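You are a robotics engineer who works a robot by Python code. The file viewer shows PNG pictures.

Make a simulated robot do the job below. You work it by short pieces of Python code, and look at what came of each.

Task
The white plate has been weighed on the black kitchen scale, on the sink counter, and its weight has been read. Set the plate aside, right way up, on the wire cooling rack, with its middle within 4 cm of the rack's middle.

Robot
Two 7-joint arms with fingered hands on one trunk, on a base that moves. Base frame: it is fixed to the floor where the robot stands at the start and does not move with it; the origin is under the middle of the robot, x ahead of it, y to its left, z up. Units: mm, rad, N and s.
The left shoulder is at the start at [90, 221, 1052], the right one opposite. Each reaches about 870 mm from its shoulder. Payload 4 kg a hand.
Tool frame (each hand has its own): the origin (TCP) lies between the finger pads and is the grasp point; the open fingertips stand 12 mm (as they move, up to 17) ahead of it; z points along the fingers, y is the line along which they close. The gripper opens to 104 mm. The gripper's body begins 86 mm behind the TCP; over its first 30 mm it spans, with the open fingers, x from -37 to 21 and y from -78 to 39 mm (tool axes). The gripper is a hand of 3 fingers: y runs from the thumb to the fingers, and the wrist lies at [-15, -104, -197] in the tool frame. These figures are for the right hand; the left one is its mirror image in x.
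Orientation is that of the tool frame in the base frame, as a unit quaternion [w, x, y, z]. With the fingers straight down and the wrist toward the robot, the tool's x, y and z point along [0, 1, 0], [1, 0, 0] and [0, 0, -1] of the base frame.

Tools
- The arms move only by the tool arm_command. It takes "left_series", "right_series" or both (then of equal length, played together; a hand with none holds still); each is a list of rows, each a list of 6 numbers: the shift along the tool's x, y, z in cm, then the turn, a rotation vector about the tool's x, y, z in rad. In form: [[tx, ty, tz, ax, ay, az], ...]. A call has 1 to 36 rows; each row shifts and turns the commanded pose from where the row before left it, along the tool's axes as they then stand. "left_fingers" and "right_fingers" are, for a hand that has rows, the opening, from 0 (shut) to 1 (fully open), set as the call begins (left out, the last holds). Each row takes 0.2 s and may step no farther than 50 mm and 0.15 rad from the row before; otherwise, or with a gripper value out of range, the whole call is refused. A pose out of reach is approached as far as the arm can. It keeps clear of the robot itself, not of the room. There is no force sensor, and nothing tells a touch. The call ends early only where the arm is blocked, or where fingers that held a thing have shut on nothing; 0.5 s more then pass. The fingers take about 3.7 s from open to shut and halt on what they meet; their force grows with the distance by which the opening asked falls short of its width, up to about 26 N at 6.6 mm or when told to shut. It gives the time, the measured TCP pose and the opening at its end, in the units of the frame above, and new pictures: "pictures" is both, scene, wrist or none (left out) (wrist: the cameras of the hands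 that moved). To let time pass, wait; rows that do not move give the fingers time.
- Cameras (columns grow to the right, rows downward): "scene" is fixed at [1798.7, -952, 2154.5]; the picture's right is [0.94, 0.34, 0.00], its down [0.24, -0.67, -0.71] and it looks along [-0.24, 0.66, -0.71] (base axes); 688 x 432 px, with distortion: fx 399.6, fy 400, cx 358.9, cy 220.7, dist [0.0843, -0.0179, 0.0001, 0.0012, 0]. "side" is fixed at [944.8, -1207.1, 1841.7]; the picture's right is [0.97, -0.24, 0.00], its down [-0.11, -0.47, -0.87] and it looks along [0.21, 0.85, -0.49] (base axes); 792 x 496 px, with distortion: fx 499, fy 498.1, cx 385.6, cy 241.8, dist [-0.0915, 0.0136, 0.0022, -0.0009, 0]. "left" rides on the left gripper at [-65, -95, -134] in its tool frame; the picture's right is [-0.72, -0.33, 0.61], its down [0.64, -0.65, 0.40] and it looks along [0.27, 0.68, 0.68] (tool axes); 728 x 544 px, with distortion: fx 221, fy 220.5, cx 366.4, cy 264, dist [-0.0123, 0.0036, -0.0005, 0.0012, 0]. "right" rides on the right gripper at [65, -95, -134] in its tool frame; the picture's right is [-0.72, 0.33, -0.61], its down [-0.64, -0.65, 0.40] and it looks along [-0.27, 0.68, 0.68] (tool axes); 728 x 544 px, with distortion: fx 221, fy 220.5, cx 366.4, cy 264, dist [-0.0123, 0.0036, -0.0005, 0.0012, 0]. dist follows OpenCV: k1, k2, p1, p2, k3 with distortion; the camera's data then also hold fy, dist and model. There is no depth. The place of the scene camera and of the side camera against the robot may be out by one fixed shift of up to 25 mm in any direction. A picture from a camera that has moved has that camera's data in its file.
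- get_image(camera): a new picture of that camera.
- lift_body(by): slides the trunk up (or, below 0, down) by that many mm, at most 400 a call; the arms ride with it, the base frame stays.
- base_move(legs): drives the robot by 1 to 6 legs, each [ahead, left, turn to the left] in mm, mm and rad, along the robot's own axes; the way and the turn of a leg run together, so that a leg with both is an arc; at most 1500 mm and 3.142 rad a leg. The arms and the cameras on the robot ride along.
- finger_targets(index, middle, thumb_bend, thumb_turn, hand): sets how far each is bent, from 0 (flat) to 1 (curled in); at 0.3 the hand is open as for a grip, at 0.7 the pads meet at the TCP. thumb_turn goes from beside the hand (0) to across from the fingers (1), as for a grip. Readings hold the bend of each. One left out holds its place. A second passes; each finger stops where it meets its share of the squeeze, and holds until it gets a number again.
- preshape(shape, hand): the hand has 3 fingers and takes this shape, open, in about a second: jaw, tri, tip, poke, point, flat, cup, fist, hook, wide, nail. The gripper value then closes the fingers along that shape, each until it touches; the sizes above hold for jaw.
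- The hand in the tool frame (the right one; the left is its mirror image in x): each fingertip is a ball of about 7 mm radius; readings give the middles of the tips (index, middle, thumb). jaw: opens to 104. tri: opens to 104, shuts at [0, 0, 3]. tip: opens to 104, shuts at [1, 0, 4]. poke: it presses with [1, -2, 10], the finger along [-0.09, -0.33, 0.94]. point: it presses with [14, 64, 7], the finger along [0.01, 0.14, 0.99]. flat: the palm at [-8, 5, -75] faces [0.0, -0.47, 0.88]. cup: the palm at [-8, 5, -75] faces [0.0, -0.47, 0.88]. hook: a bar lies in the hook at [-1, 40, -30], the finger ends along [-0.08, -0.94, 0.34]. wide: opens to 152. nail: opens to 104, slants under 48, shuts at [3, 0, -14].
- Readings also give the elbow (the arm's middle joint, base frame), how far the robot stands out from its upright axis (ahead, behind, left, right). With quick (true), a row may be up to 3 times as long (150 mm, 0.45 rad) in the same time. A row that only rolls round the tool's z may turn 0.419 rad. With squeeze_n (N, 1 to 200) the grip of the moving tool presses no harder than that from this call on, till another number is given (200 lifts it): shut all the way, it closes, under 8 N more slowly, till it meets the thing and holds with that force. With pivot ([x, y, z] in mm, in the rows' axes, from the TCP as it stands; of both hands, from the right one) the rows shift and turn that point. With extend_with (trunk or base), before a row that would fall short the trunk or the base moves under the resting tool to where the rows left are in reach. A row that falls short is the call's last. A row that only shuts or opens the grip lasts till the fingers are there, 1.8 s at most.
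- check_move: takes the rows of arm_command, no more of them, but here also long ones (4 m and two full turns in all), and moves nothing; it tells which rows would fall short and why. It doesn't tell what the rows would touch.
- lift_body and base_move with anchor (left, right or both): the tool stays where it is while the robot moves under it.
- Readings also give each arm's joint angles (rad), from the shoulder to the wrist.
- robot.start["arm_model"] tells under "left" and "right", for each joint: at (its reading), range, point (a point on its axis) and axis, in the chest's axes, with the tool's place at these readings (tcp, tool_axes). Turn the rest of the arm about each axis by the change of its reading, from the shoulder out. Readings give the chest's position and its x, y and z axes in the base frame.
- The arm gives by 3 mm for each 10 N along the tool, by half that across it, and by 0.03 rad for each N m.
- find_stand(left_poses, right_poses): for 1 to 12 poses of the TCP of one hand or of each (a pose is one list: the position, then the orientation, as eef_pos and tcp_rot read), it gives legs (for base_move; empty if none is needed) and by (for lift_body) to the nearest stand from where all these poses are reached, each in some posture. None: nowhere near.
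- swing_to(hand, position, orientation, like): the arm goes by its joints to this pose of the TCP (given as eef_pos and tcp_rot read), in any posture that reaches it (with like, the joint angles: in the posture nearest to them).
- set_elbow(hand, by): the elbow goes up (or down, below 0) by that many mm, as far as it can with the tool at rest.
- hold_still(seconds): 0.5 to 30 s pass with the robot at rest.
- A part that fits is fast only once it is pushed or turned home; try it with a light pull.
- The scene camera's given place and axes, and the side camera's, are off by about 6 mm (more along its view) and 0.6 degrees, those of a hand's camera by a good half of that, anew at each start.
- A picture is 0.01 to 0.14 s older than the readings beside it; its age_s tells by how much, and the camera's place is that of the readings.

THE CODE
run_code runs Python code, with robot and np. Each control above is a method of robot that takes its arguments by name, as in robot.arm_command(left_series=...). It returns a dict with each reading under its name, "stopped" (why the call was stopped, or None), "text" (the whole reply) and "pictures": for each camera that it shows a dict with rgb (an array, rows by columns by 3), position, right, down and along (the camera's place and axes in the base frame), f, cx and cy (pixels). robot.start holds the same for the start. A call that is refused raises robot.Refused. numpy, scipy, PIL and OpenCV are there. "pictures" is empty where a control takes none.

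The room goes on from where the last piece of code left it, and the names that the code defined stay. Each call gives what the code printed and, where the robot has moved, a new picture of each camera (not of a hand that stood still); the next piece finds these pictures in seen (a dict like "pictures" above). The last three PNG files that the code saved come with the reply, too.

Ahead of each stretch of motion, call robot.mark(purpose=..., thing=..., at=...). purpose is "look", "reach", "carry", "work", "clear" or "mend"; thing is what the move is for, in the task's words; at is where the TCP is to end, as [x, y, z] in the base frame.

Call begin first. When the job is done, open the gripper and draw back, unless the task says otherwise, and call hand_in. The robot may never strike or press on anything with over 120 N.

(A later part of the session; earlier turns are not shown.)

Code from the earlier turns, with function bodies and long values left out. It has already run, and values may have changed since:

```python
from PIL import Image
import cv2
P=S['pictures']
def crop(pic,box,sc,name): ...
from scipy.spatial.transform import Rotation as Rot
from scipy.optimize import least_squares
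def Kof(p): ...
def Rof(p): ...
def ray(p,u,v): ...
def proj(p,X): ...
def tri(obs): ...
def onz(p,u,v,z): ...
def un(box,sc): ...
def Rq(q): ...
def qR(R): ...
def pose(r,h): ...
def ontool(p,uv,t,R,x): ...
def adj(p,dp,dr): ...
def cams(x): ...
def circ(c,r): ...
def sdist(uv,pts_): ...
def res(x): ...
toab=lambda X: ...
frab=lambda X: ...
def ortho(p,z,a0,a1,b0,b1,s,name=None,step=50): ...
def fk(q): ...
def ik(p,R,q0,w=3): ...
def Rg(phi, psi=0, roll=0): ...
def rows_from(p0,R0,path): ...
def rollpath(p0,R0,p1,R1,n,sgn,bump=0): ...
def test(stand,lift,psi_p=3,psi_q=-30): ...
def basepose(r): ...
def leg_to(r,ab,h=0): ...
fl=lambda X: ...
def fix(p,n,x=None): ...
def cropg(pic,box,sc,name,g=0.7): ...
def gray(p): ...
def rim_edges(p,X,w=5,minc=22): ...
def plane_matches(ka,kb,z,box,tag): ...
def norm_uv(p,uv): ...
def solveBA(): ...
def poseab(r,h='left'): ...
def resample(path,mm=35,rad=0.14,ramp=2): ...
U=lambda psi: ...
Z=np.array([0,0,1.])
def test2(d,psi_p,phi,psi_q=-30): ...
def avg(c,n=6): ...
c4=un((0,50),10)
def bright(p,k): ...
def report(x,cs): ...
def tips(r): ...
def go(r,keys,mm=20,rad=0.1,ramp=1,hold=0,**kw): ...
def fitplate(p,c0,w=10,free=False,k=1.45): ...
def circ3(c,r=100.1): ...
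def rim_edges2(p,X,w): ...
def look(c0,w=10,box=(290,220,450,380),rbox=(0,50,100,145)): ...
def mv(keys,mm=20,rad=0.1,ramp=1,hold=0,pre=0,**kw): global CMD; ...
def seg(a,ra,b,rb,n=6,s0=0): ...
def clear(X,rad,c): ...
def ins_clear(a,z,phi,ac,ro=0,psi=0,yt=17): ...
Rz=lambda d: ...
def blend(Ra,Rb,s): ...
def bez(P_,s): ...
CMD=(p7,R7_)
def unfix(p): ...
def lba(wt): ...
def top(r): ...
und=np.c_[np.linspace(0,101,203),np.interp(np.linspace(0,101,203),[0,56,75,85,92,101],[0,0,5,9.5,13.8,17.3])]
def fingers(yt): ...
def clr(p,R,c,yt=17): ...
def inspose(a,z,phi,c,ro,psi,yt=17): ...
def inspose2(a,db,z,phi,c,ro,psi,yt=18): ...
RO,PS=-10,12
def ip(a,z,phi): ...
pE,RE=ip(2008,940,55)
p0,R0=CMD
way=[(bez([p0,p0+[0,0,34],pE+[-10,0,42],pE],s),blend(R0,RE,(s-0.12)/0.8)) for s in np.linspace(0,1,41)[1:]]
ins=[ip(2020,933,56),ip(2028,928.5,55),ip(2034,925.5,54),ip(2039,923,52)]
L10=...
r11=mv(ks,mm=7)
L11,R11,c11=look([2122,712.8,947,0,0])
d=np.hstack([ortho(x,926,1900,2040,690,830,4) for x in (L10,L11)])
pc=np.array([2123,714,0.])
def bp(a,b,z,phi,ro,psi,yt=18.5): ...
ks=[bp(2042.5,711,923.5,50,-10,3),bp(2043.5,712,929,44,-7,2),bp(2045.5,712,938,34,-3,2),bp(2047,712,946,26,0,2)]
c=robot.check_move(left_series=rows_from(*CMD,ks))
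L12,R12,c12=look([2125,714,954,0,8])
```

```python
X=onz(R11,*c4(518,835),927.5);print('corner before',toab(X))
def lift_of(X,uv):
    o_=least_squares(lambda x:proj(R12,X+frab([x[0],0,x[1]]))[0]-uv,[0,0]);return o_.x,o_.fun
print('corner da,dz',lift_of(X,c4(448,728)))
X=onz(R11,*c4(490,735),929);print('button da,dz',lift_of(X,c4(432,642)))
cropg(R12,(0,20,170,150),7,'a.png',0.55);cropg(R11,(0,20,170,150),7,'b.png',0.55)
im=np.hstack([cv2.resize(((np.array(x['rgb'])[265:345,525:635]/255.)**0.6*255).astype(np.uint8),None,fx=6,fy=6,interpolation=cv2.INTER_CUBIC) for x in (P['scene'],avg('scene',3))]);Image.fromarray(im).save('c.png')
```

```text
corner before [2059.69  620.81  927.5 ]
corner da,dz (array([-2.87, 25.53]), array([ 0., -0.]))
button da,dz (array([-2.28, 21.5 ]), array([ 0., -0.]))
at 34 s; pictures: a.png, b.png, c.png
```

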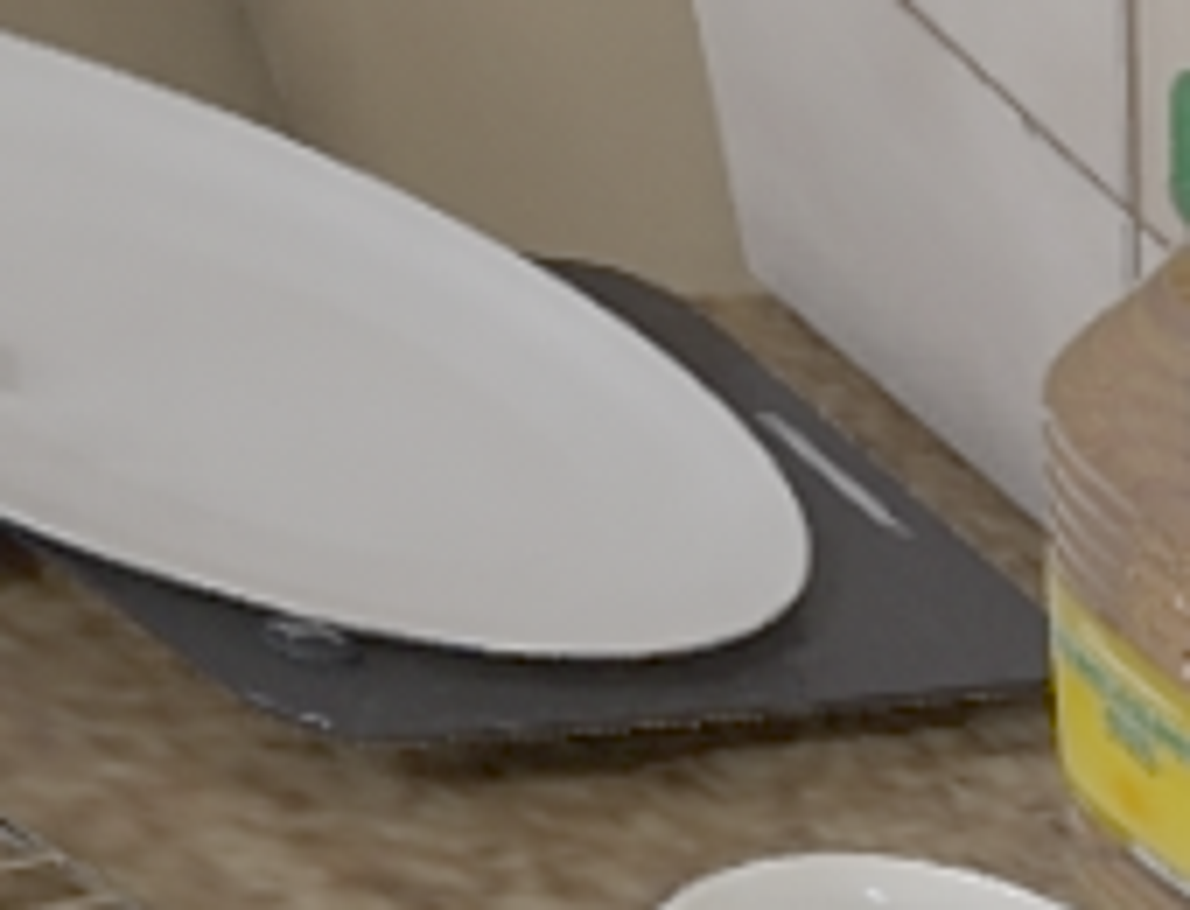

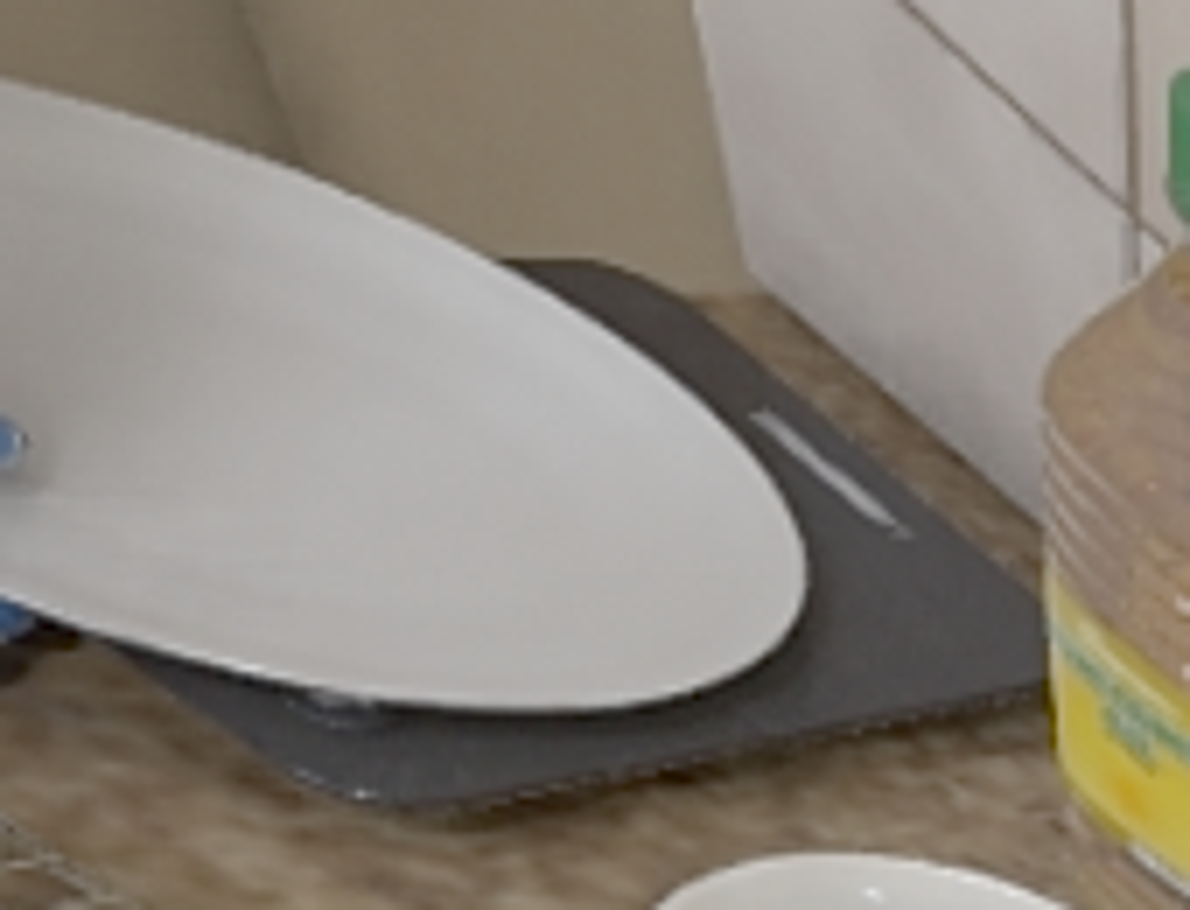

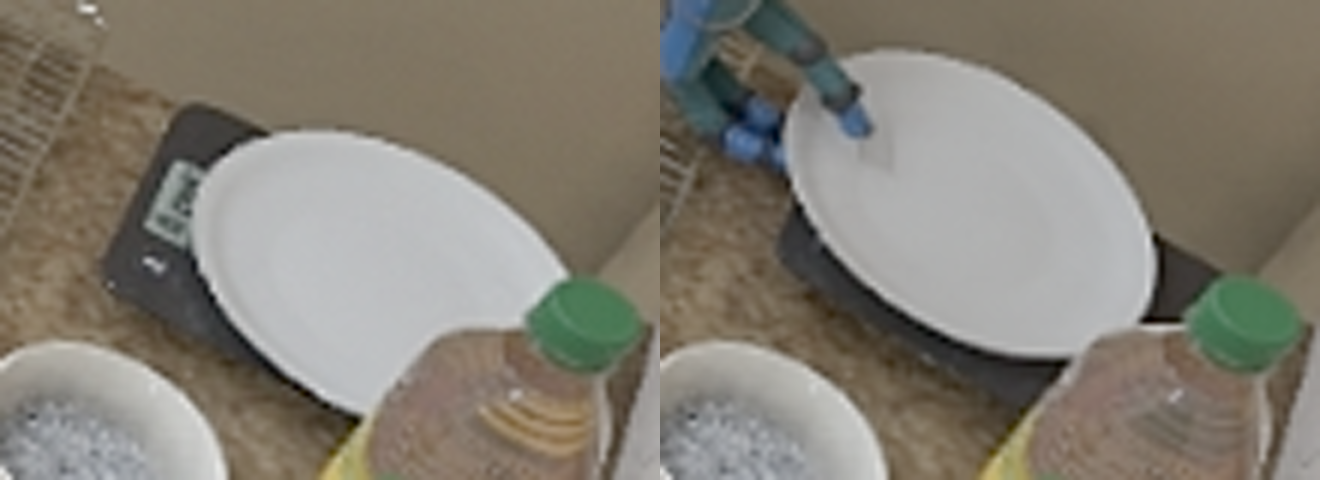

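```python
down=[ks[2],ks[1],bp(2042.5,711,923.2,50,-10,3),bp(2039.8,711,924,51,-10,3)]
for k in down: print(clr(*k,pc,18))
robot.mark(purpose='mend',thing='black kitchen scale',at=fl(down[-1][0]))
r13=mv(down,mm=5,rad=0.075)
L13,R13,c13=look([2123,714,947,0,0])
def shift(Ra,Rb,box=(35,120,75,140)):
    a=gray(Ra).astype(np.float32);b=gray(Rb).astype(np.float32);x0,y0,x1,y1=box;m=14
    c=cv2.matchTemplate(b[y0-m:y1+m,x0-m:x1+m],a[y0:y1,x0:x1],cv2.TM_CCOEFF_NORMED);j,i=np.unravel_index(c.argmax(),c.shape);return i-m,j-m,round(float(c.max()),2)
print('scale corner shift px',shift(R11,R13,(32,126,75,142)),shift(R11,R12,(32,126,75,142)))
```

```text
[-7.68  3.67  4.97 28.32]
[-3.63  2.29  0.5  16.07]
[ 1.18  1.58 -0.03  7.75]
[1.48 1.65 2.64 7.57]
rows 8 stopped None t 36.0 tcp [2050.9   714.53  937.5 ] err [-0.48 -0.3  -0.92] rot err [-0.16  0.43 -0.17] gap 24.6
[[-6.0, 19.9, 3.7], [12.4, 16.1, 1.6], [0.7, -20.8, 2.9]] [0.61, 0.64, 0.6, 1.0] [1.108, 0.979, -0.881, 1.052, 1.456, -1.571, -2.704] elbow [1690.48  765.02 1144.8 ]
[[2036.97  716.25  921.74]
 [2041.94  699.03  927.74]
 [2068.66  718.36  948.07]]
plate (array([2123.26,  716.16,  947.69,   -0.4 ,   -0.36]), 106, np.float64(0.10199586817804404))
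scale corner shift px (np.int64(-3), np.int64(-2), 0.9) (np.int64(-3), np.int64(-6), 0.74)
at 36 s; pictures: scene, left, side, a.png, b.png
```

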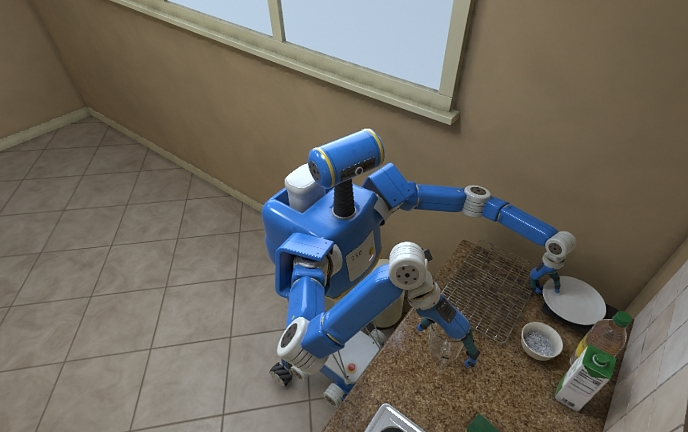

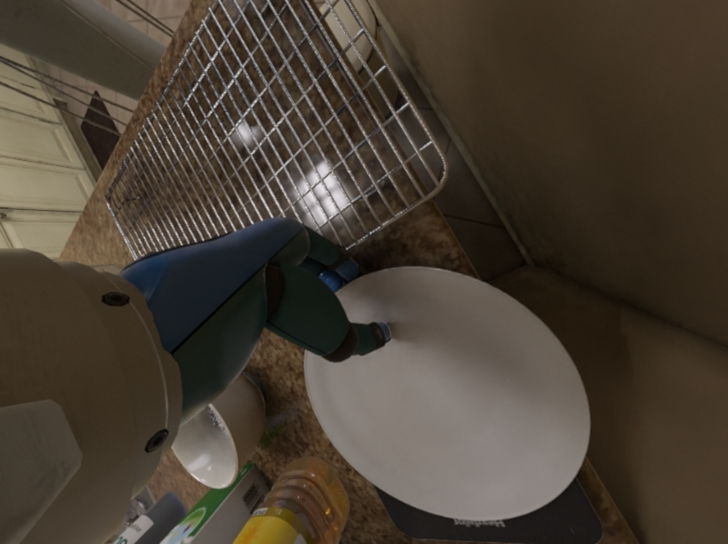

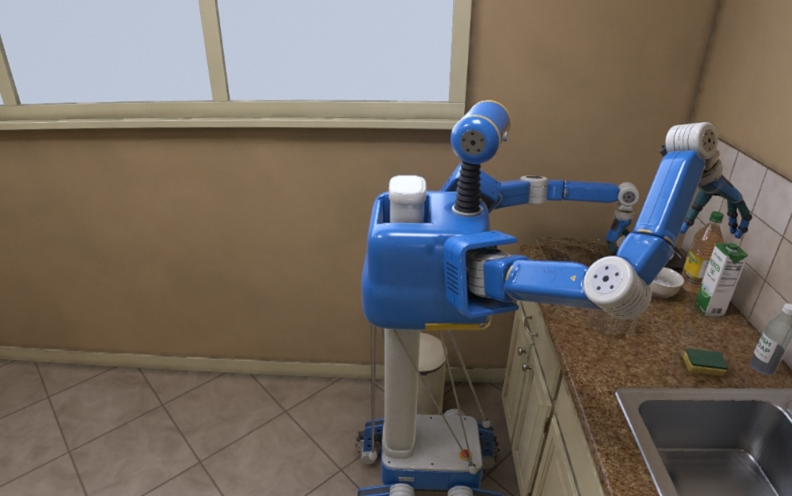

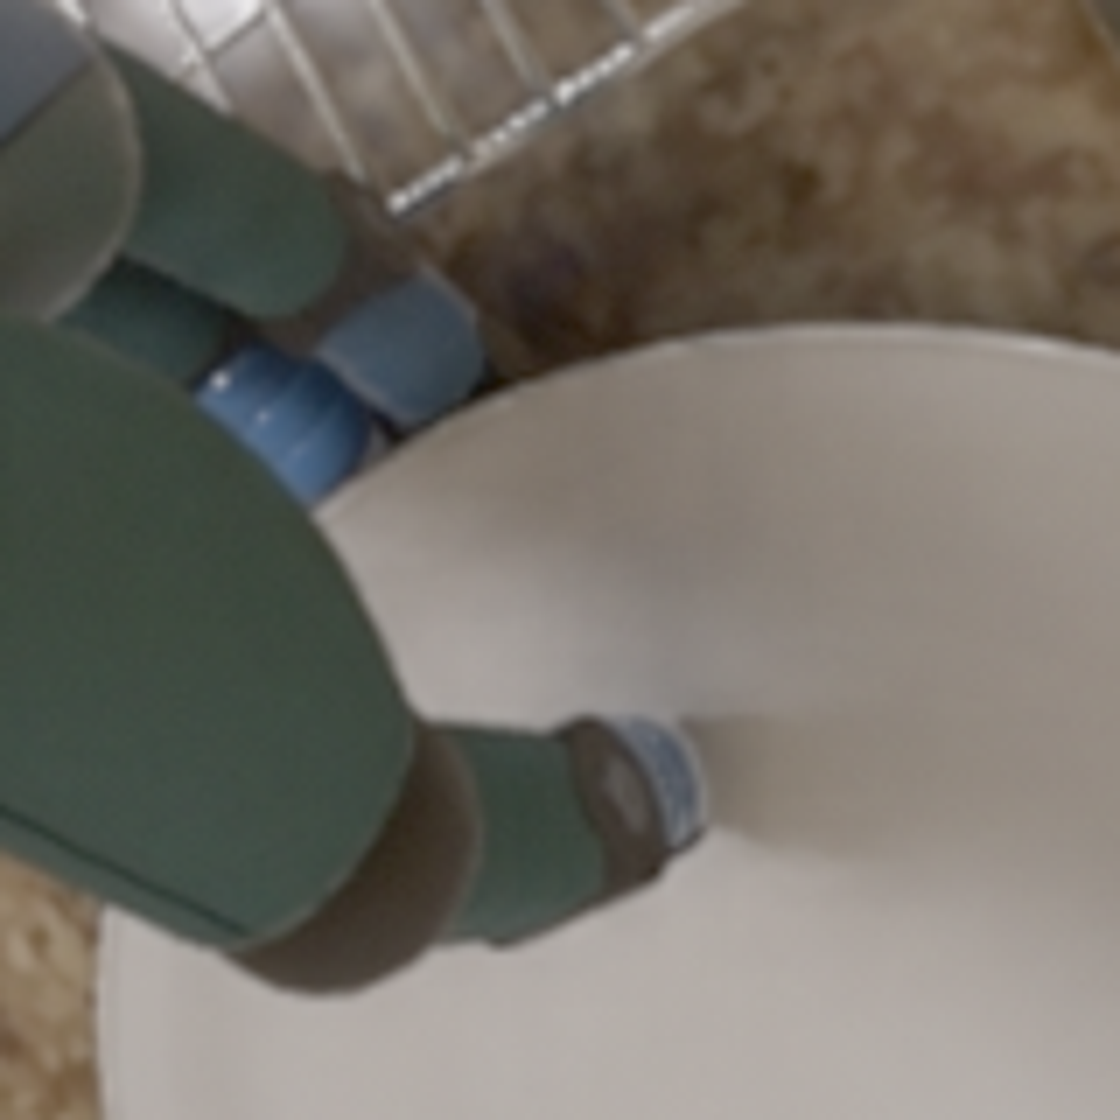

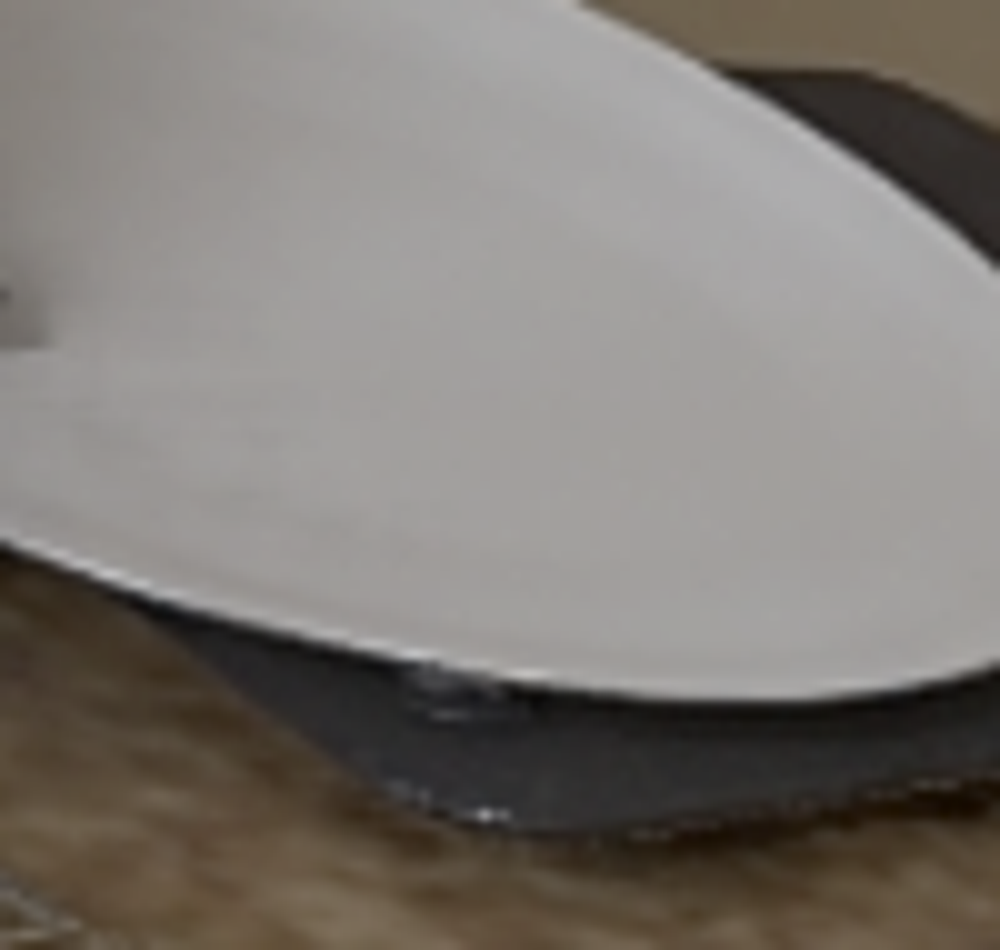

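```python
pc=np.array([2123.2,716,0.])
up=[bp(2039.2,712,928,48,-7,3),bp(2039.5,713,936,41,-3,2)]
up2=[bp(2042,714,941,33,-1,2),bp(2044.5,714,946,26,0,2)]
robot.mark(purpose='reach',thing='white plate',at=fl(up2[-1][0]))
r14=mv(up,mm=6,rad=0.1)
L14,R14,c14=look([2124,716,950,0,3]);sh=shift(R13,R14,(30,124,75,140));print('scale shift',sh)
if abs(sh[0])<=1 and abs(sh[1])<=1:
    r14=mv(up2,mm=7,rad=0.1)
    L14,R14,c14=look([2126,716,954,0,7]);print('scale shift',shift(R13,R14,(30,124,75,140)))
def inplate(r,c):
    X=(tips(r)-c[:3])@Rot.from_rotvec(np.radians([c[3],c[4],0])).as_matrix();return np.c_[np.hypot(X[:,0],X[:,1]),X[:,2]+19.5]
print(inplate(r14,c14))
```

```text
rows 4 stopped None t 38.1 tcp [2047.73  713.28  953.2 ] err [-0.99 -1.01  0.76] rot err [-0.12  0.6  -0.03] gap 25.0
[[-5.3, 18.7, 3.7], [10.9, 19.3, 4.0], [0.7, -20.8, 2.9]] [0.62, 0.61, 0.6, 1.0] [1.035, 1.093, -0.869, 1.319, 1.361, -1.443, -2.672] elbow [1662.91  796.   1146.6 ]
[[2037.77  717.22  936.56]
 [2038.71  701.04  936.58]
 [2063.69  714.24  966.83]]
plate (array([2123.96,  717.85,  948.2 ,   -0.68,    2.2 ]), 107, np.float64(0.11809880818338994))
scale shift (np.int64(0), np.int64(0), 0.98)
rows 4 stopped None t 39.4 tcp [2048.13  712.98  964.3 ] err [-1.07 -1.18  0.01] rot err [-0.21  0.26 -0.37] gap 23.6
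[[-5.3, 18.7, 3.7], [10.0, 18.1, 4.0], [0.7, -20.8, 2.9]] [0.61, 0.61, 0.6, 1.0] [0.901, 1.215, -0.833, 1.581, 1.19, -1.196, -2.55] elbow [1621.48  827.69 1141.5 ]
[[2043.02  718.07  945.87]
 [2043.99  702.79  946.33]
 [2059.95  712.68  981.67]]
plate (array([2129.85,  717.71,  950.73,   -1.  ,    6.3 ]), 104, np.float64(0.10723920950985313))
scale shift (np.int64(0), np.int64(0), 0.98)
[[85.77  5.16]
 [86.12  5.45]
 [73.08 42.49]]
at 39 s; pictures: scene, left, side, a.png, b.png
```

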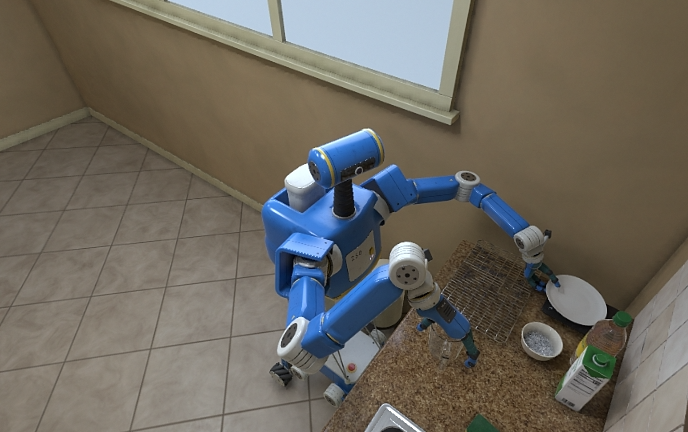

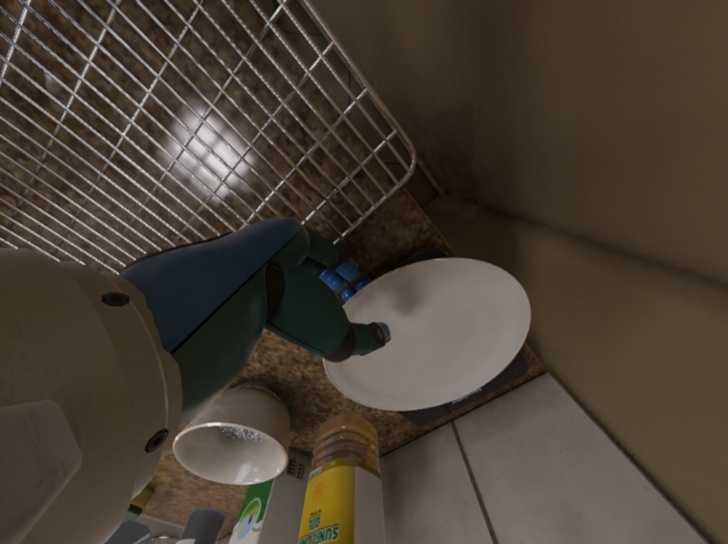

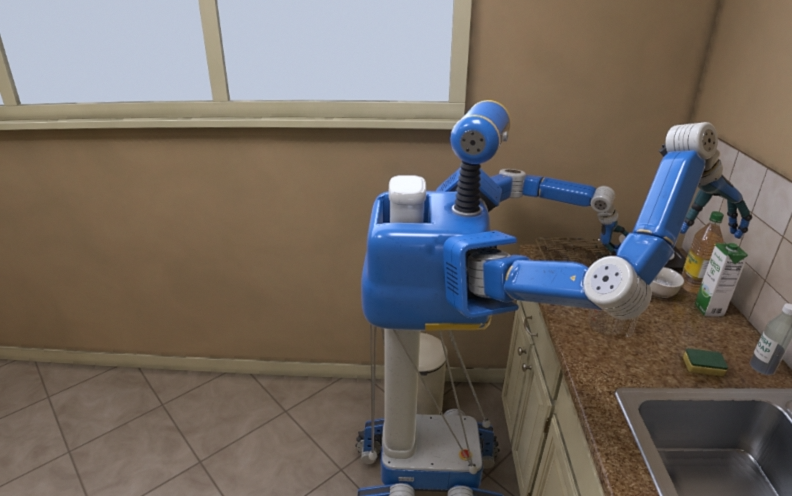

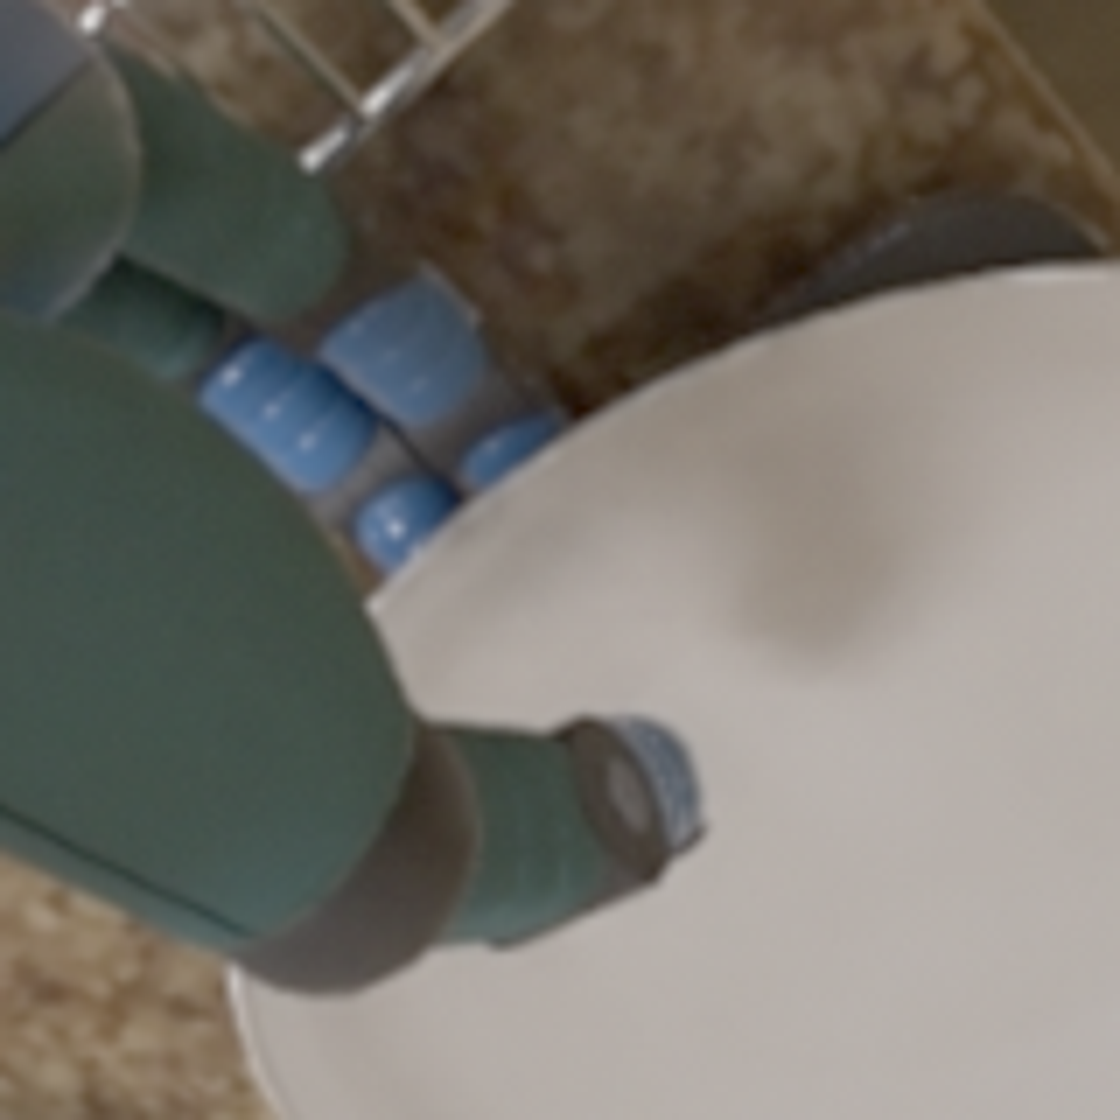

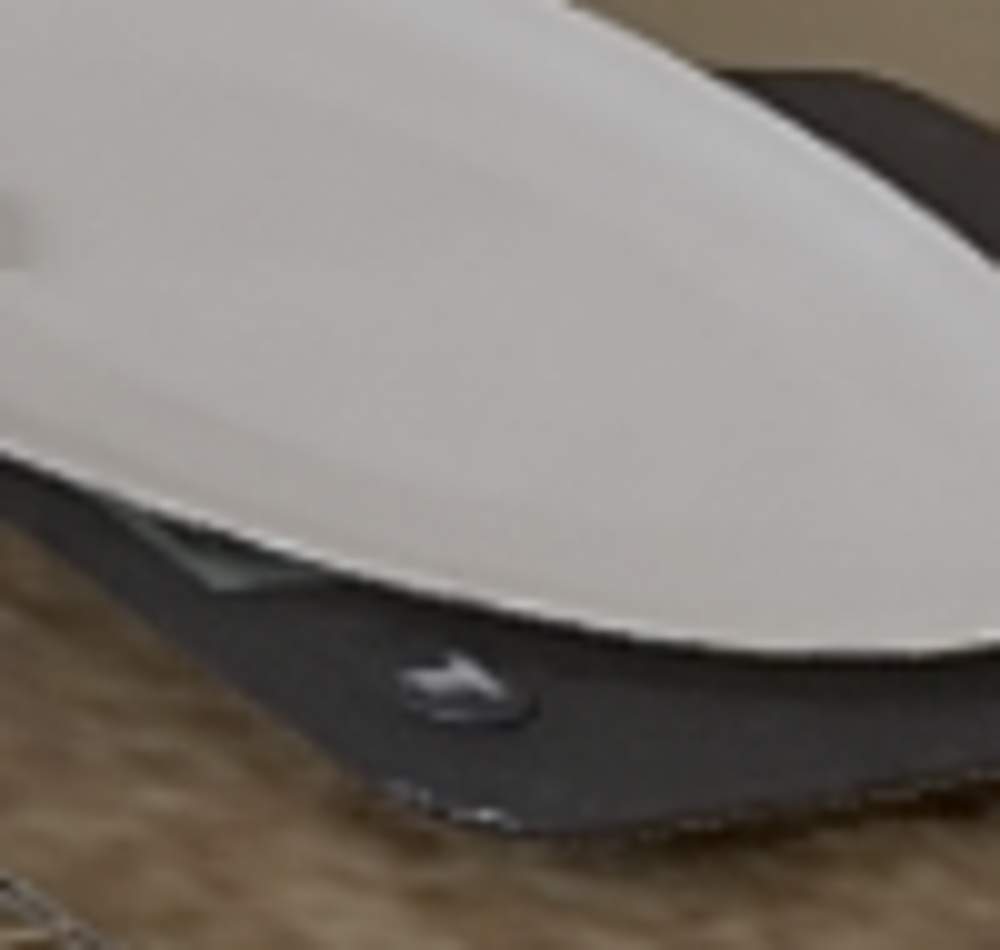

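```python
robot.mark(purpose='reach',thing='white plate',at=fl(CMD[0]))
r15=mv([],hold=7,left_fingers=0,squeeze_n=200)
L15,R15,c15=look(c14);print(inplate(r15,c15))
```

```text
rows 7 stopped None t 42.3 tcp [2048.54  713.    963.9 ] err [-0.65 -1.17 -0.39] rot err [-0.24  0.48 -0.36] gap 10.1
[[-4.7, 13.7, 2.8], [11.6, 14.0, 1.8], [0.3, 1.5, -0.1]] [0.66, 0.66, 0.75, 1.0] [0.902, 1.213, -0.833, 1.58, 1.194, -1.199, -2.552] elbow [1625.68  826.52 1145.  ]
[[2044.8   717.54  950.37]
 [2044.24  701.22  950.61]
 [2047.79  712.67  962.6 ]]
plate (array([2129.19,  718.87,  952.75,   -0.91,    7.52]), 107, np.float64(0.10320886214982346))
[[83.36  6.07]
 [85.74  5.98]
 [82.23 18.51]]
at 42 s; pictures: scene, left, side, a.png, b.png
```

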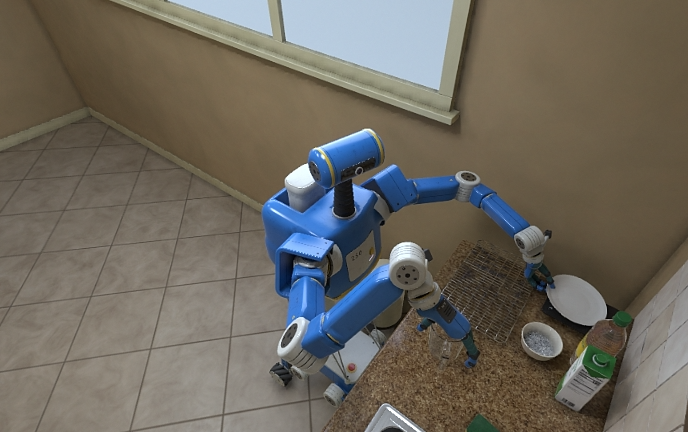

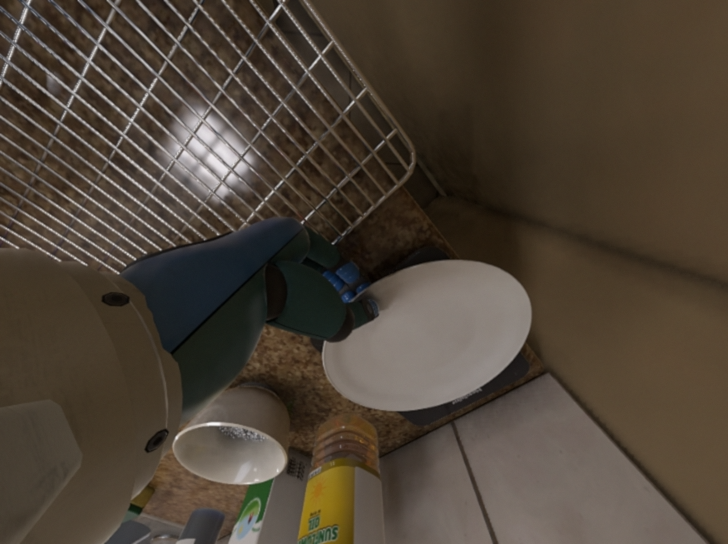

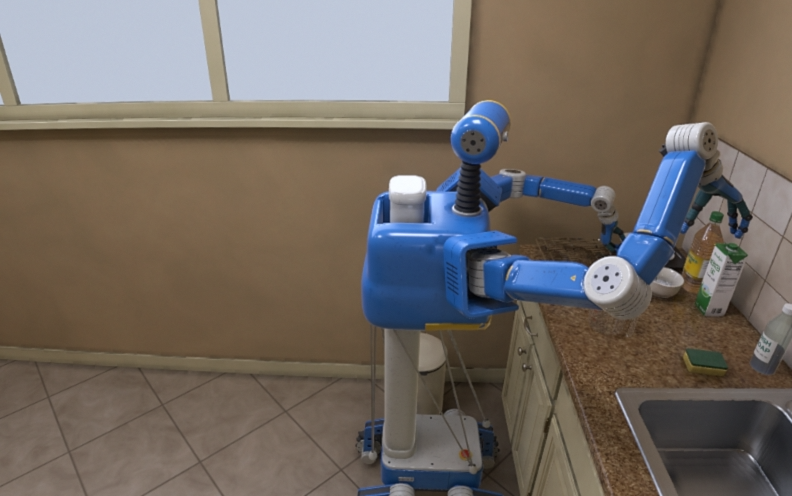

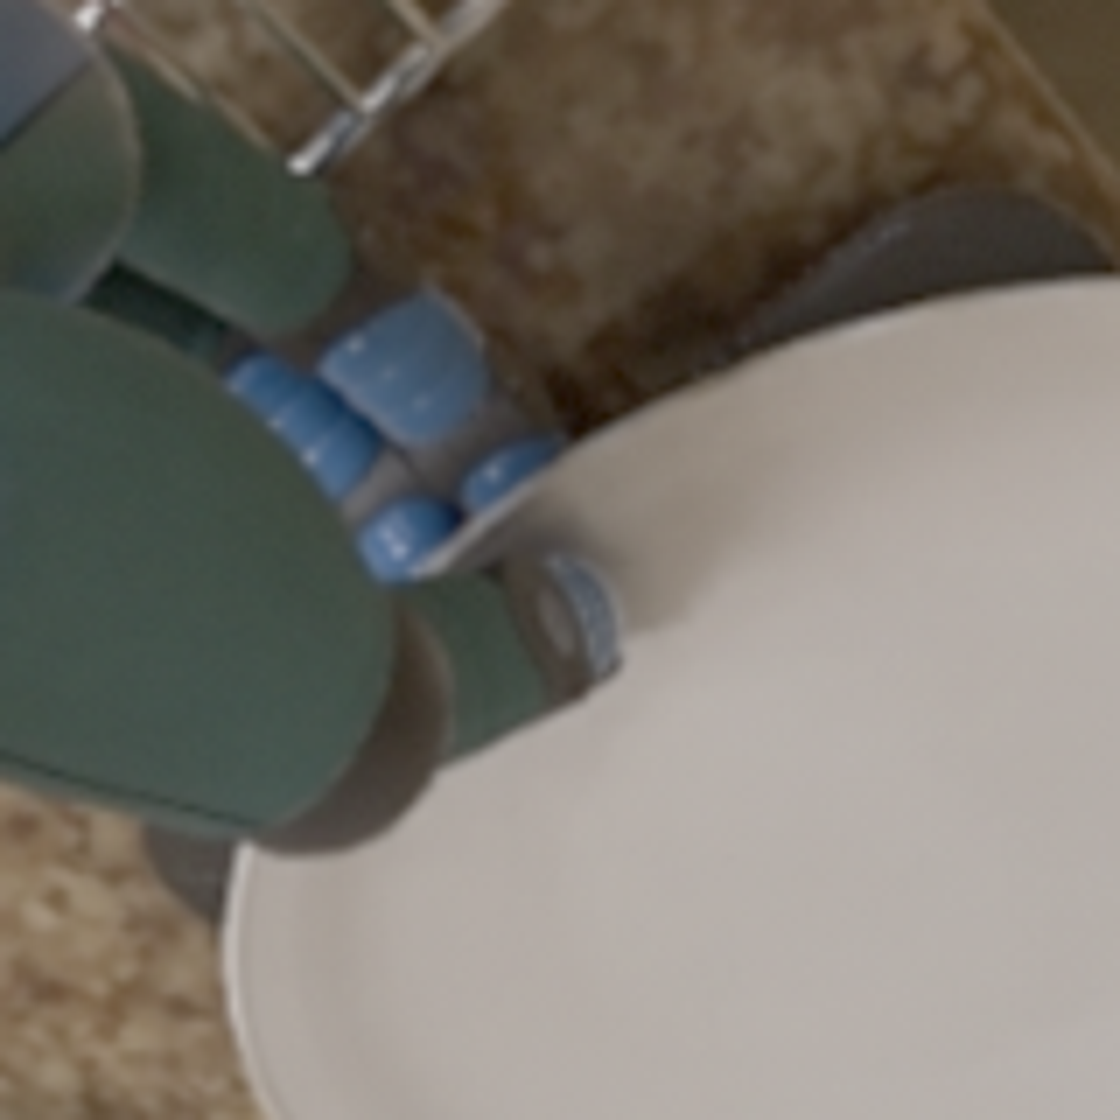

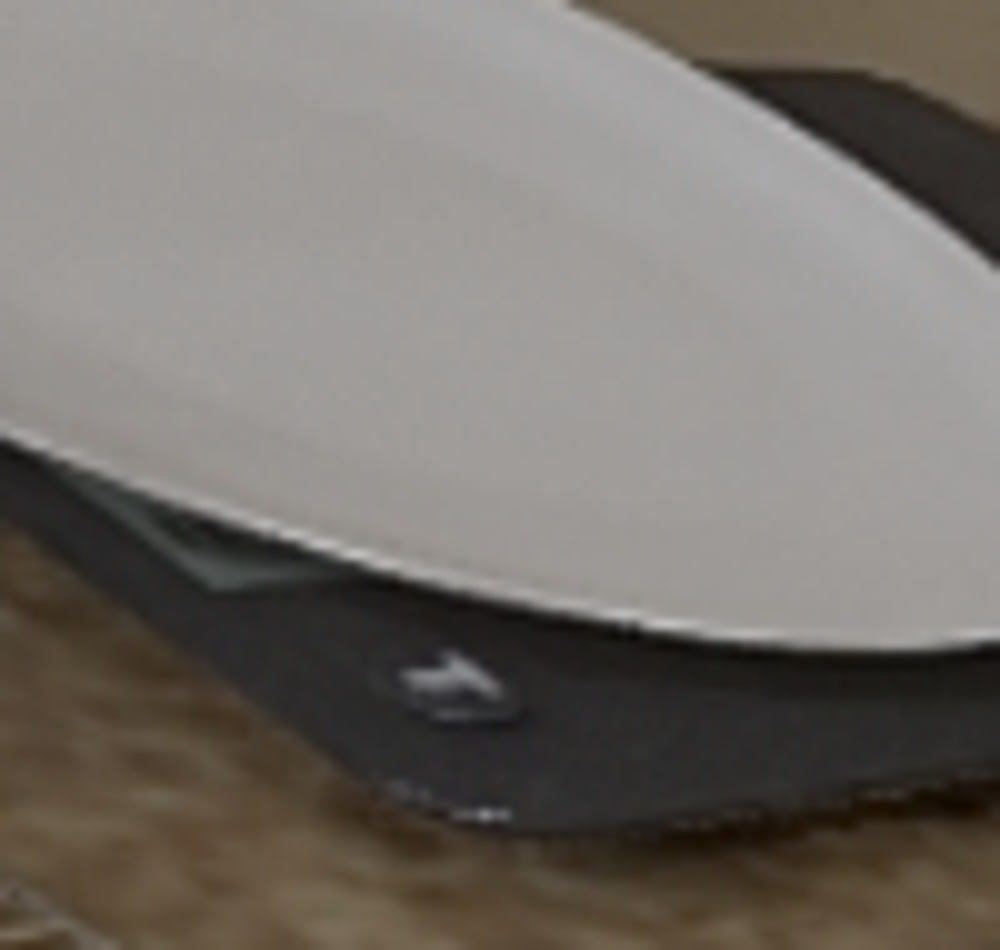

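```python
gp=np.array([0,8,1.5])
g0=CMD[0]+CMD[1]@gp;print(g0)
def gpose(g,phi,psi,ro=0):
    R=Rg(phi,psi)@Rz(ro);return np.array(g,float)-R@gp,R
k=gpose(g0+[0,0,11],10,2);print(clr(*k,c15,14))
robot.mark(purpose='carry',thing='white plate',at=fl(k[0]))
r16=mv([k],mm=7,rad=0.08)
L16,R16,c16=look(c15+[0,0,8,0,1],w=16);print(inplate(r16,c16))
def lowest(c):
    t=np.linspace(0,2*np.pi,73);X=np.concatenate([np.c_[r*np.cos(t),r*np.sin(t),0*t+z-19.5] for r,z in und[100::6]])@Rot.from_rotvec(np.radians([c[3],c[4],0])).as_matrix().T+c[:3];return X[X[:,2].argmin()]
print('lowest',lowest(c15),lowest(c16))
```

```text
[2047.03  714.09  956.45]
[-7.4   6.87 17.29 38.89]
rows 5 stopped None t 43.7 tcp [2047.36  712.75  975.7 ] err [ 0.41 -1.33  0.12] rot err [-0.19  0.5  -0.01] gap 10.3
[[-6.1, 12.6, 2.0], [11.6, 14.0, 1.8], [0.5, -1.3, 1.4]] [0.67, 0.67, 0.74, 1.0] [0.763, 1.3, -0.813, 1.768, 0.916, -0.937, -2.327] elbow [1589.72  844.92 1139.8 ]
[[2046.82  718.8   962.93]
 [2046.98  701.09  961.64]
 [2048.99  712.31  976.72]]
plate (array([2129.01,  717.54,  958.3 ,   -1.14,   12.42]), 108, np.float64(0.11605379069668319))
[[81.28  6.37]
 [82.43  4.8 ]
 [82.28 20.18]]
lowest [2181.94  723.38  926.04] [2179.29  721.92  927.17]
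at 44 s; pictures: scene, left, side, a.png, b.png
```

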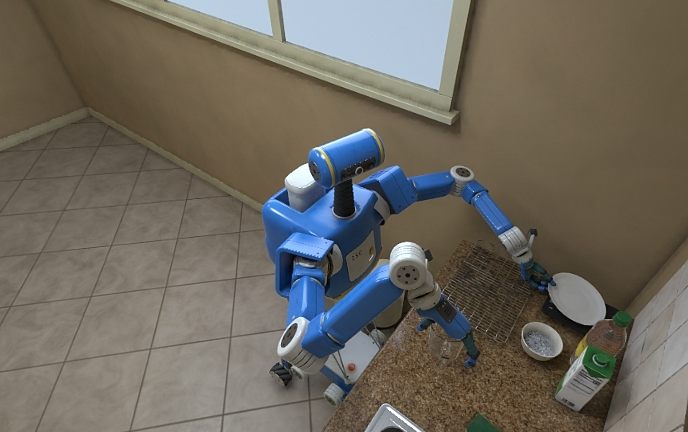

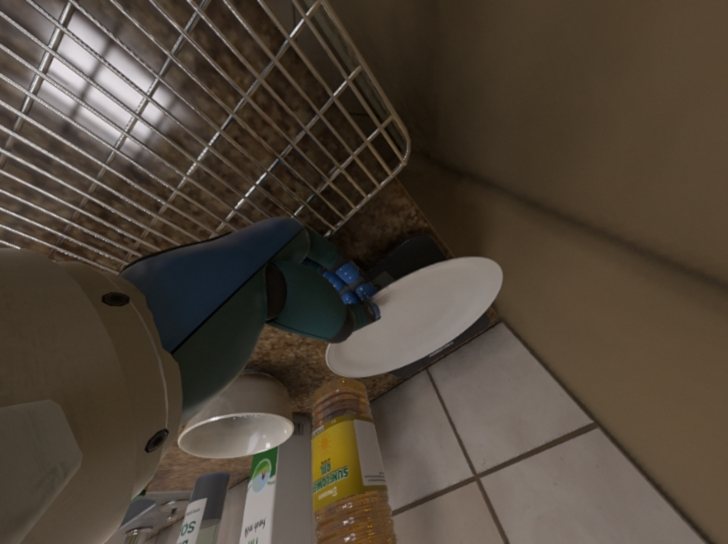

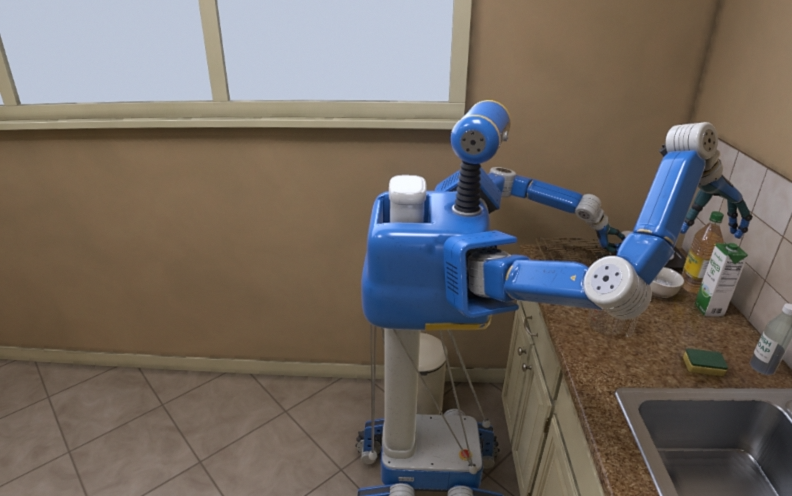

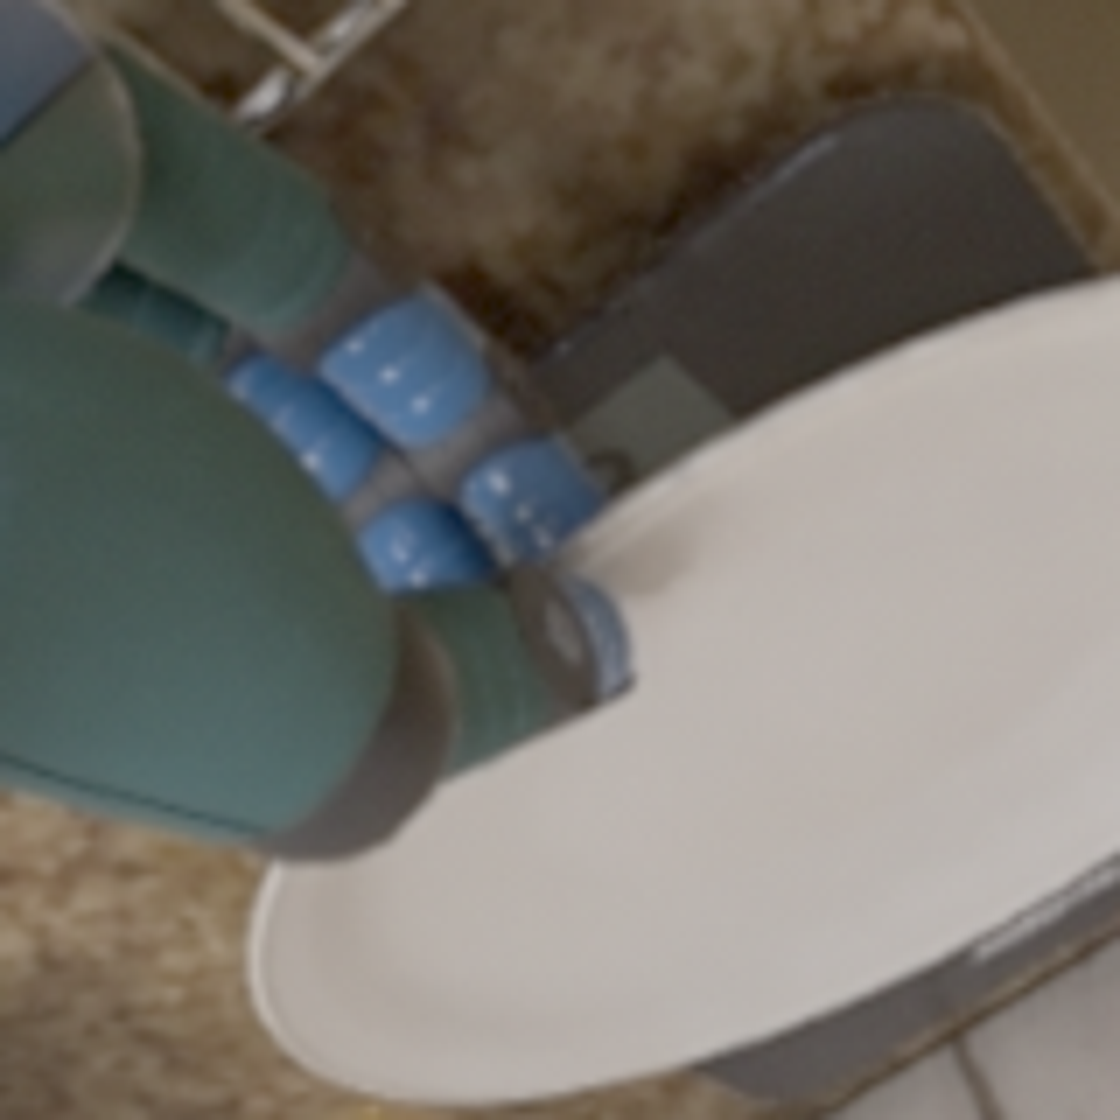

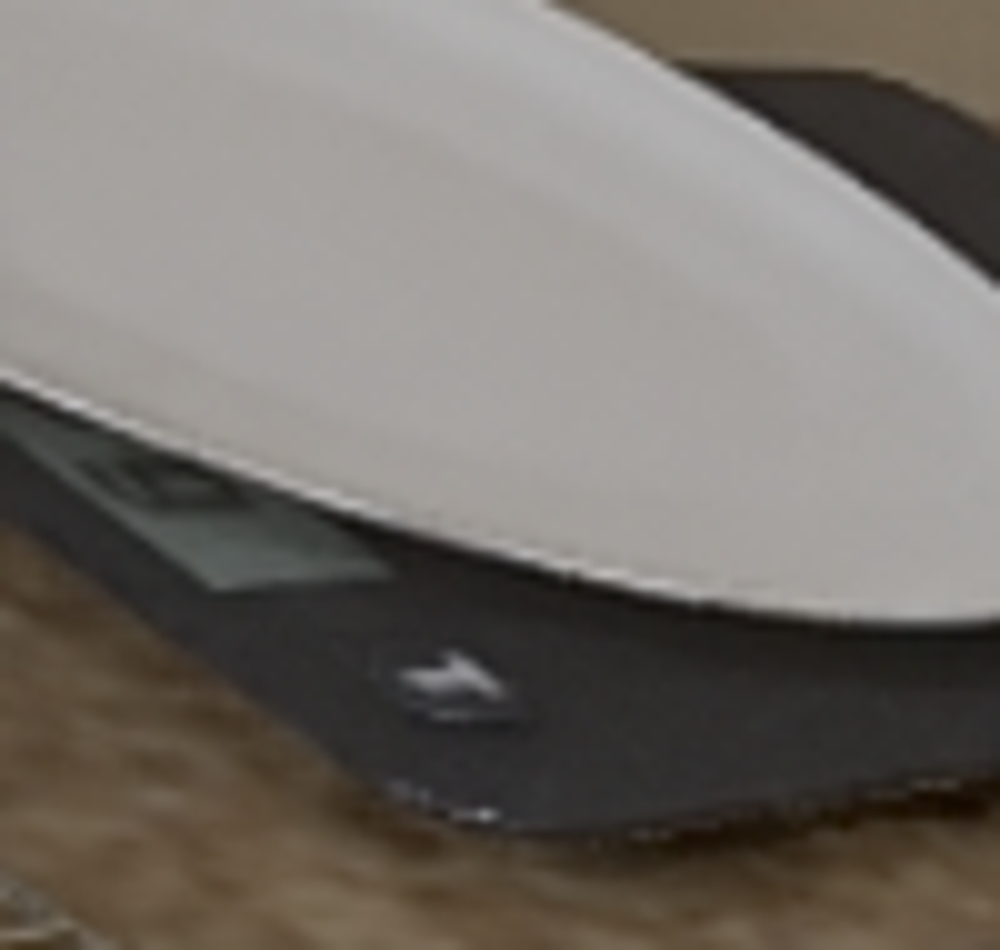

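```python
RK=np.array([1872,619,0.])
k1=gpose([2040,712,984],0,0)
for psq in (-20,-30,-40):
    v=U(psq);g=RK-76*v
    path=[k1]+[gpose(np.array([2040,712,984])*(1-s)+(g+984*Z)*s,0,psq*s) for s in (.2,.4,.6,.8,1)]+[gpose(g+968*Z,10,psq),gpose(g+956*Z,26,psq),gpose(g+947*Z,42,psq),gpose(g+943*Z,55,psq),gpose(g-45*v+944*Z,55,psq),gpose(g-55*v+1050*Z,45,psq)]
    print(psq,robot.check_move(left_series=rows_from(*CMD,path))['text'].split('\n')[0])
robot.mark(purpose='carry',thing='white plate',at=fl(k1[0]))
r17=mv([k1],mm=9,rad=0.08)
L17,R17,c17=look([2122,715,985,-1,4],w=16);print(inplate(r17,c17),lowest(c17))
```

```text
-20 every row is in reach
-30 every row is in reach
-40 every row is in reach
rows 4 stopped None t 45.0 tcp [2039.36  711.23  992.6 ] err [ 0.86 -0.77  0.6 ] rot err [ 0.05  0.47 -0.04] gap 10.2
[[-6.6, 13.2, 2.0], [11.6, 14.0, 1.8], [-0.9, -0.7, 1.3]] [0.67, 0.66, 0.74, 1.0] [0.648, 1.351, -0.761, 1.868, 0.698, -0.791, -2.187] elbow [1562.68  856.04 1138.9 ]
[[2041.26  717.84  979.39]
 [2041.04  699.64  978.58]
 [2040.67  712.13  993.29]]
plate (array([2122.85,  714.24,  992.91,    0.78,    0.55]), 107, np.float64(0.12292081531547985))
[[81.53  5.14]
 [83.    4.57]
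 [82.21 19.11]] [2154.78  668.64  972.48]
at 45 s; pictures: scene, left, side, a.png, b.png
```

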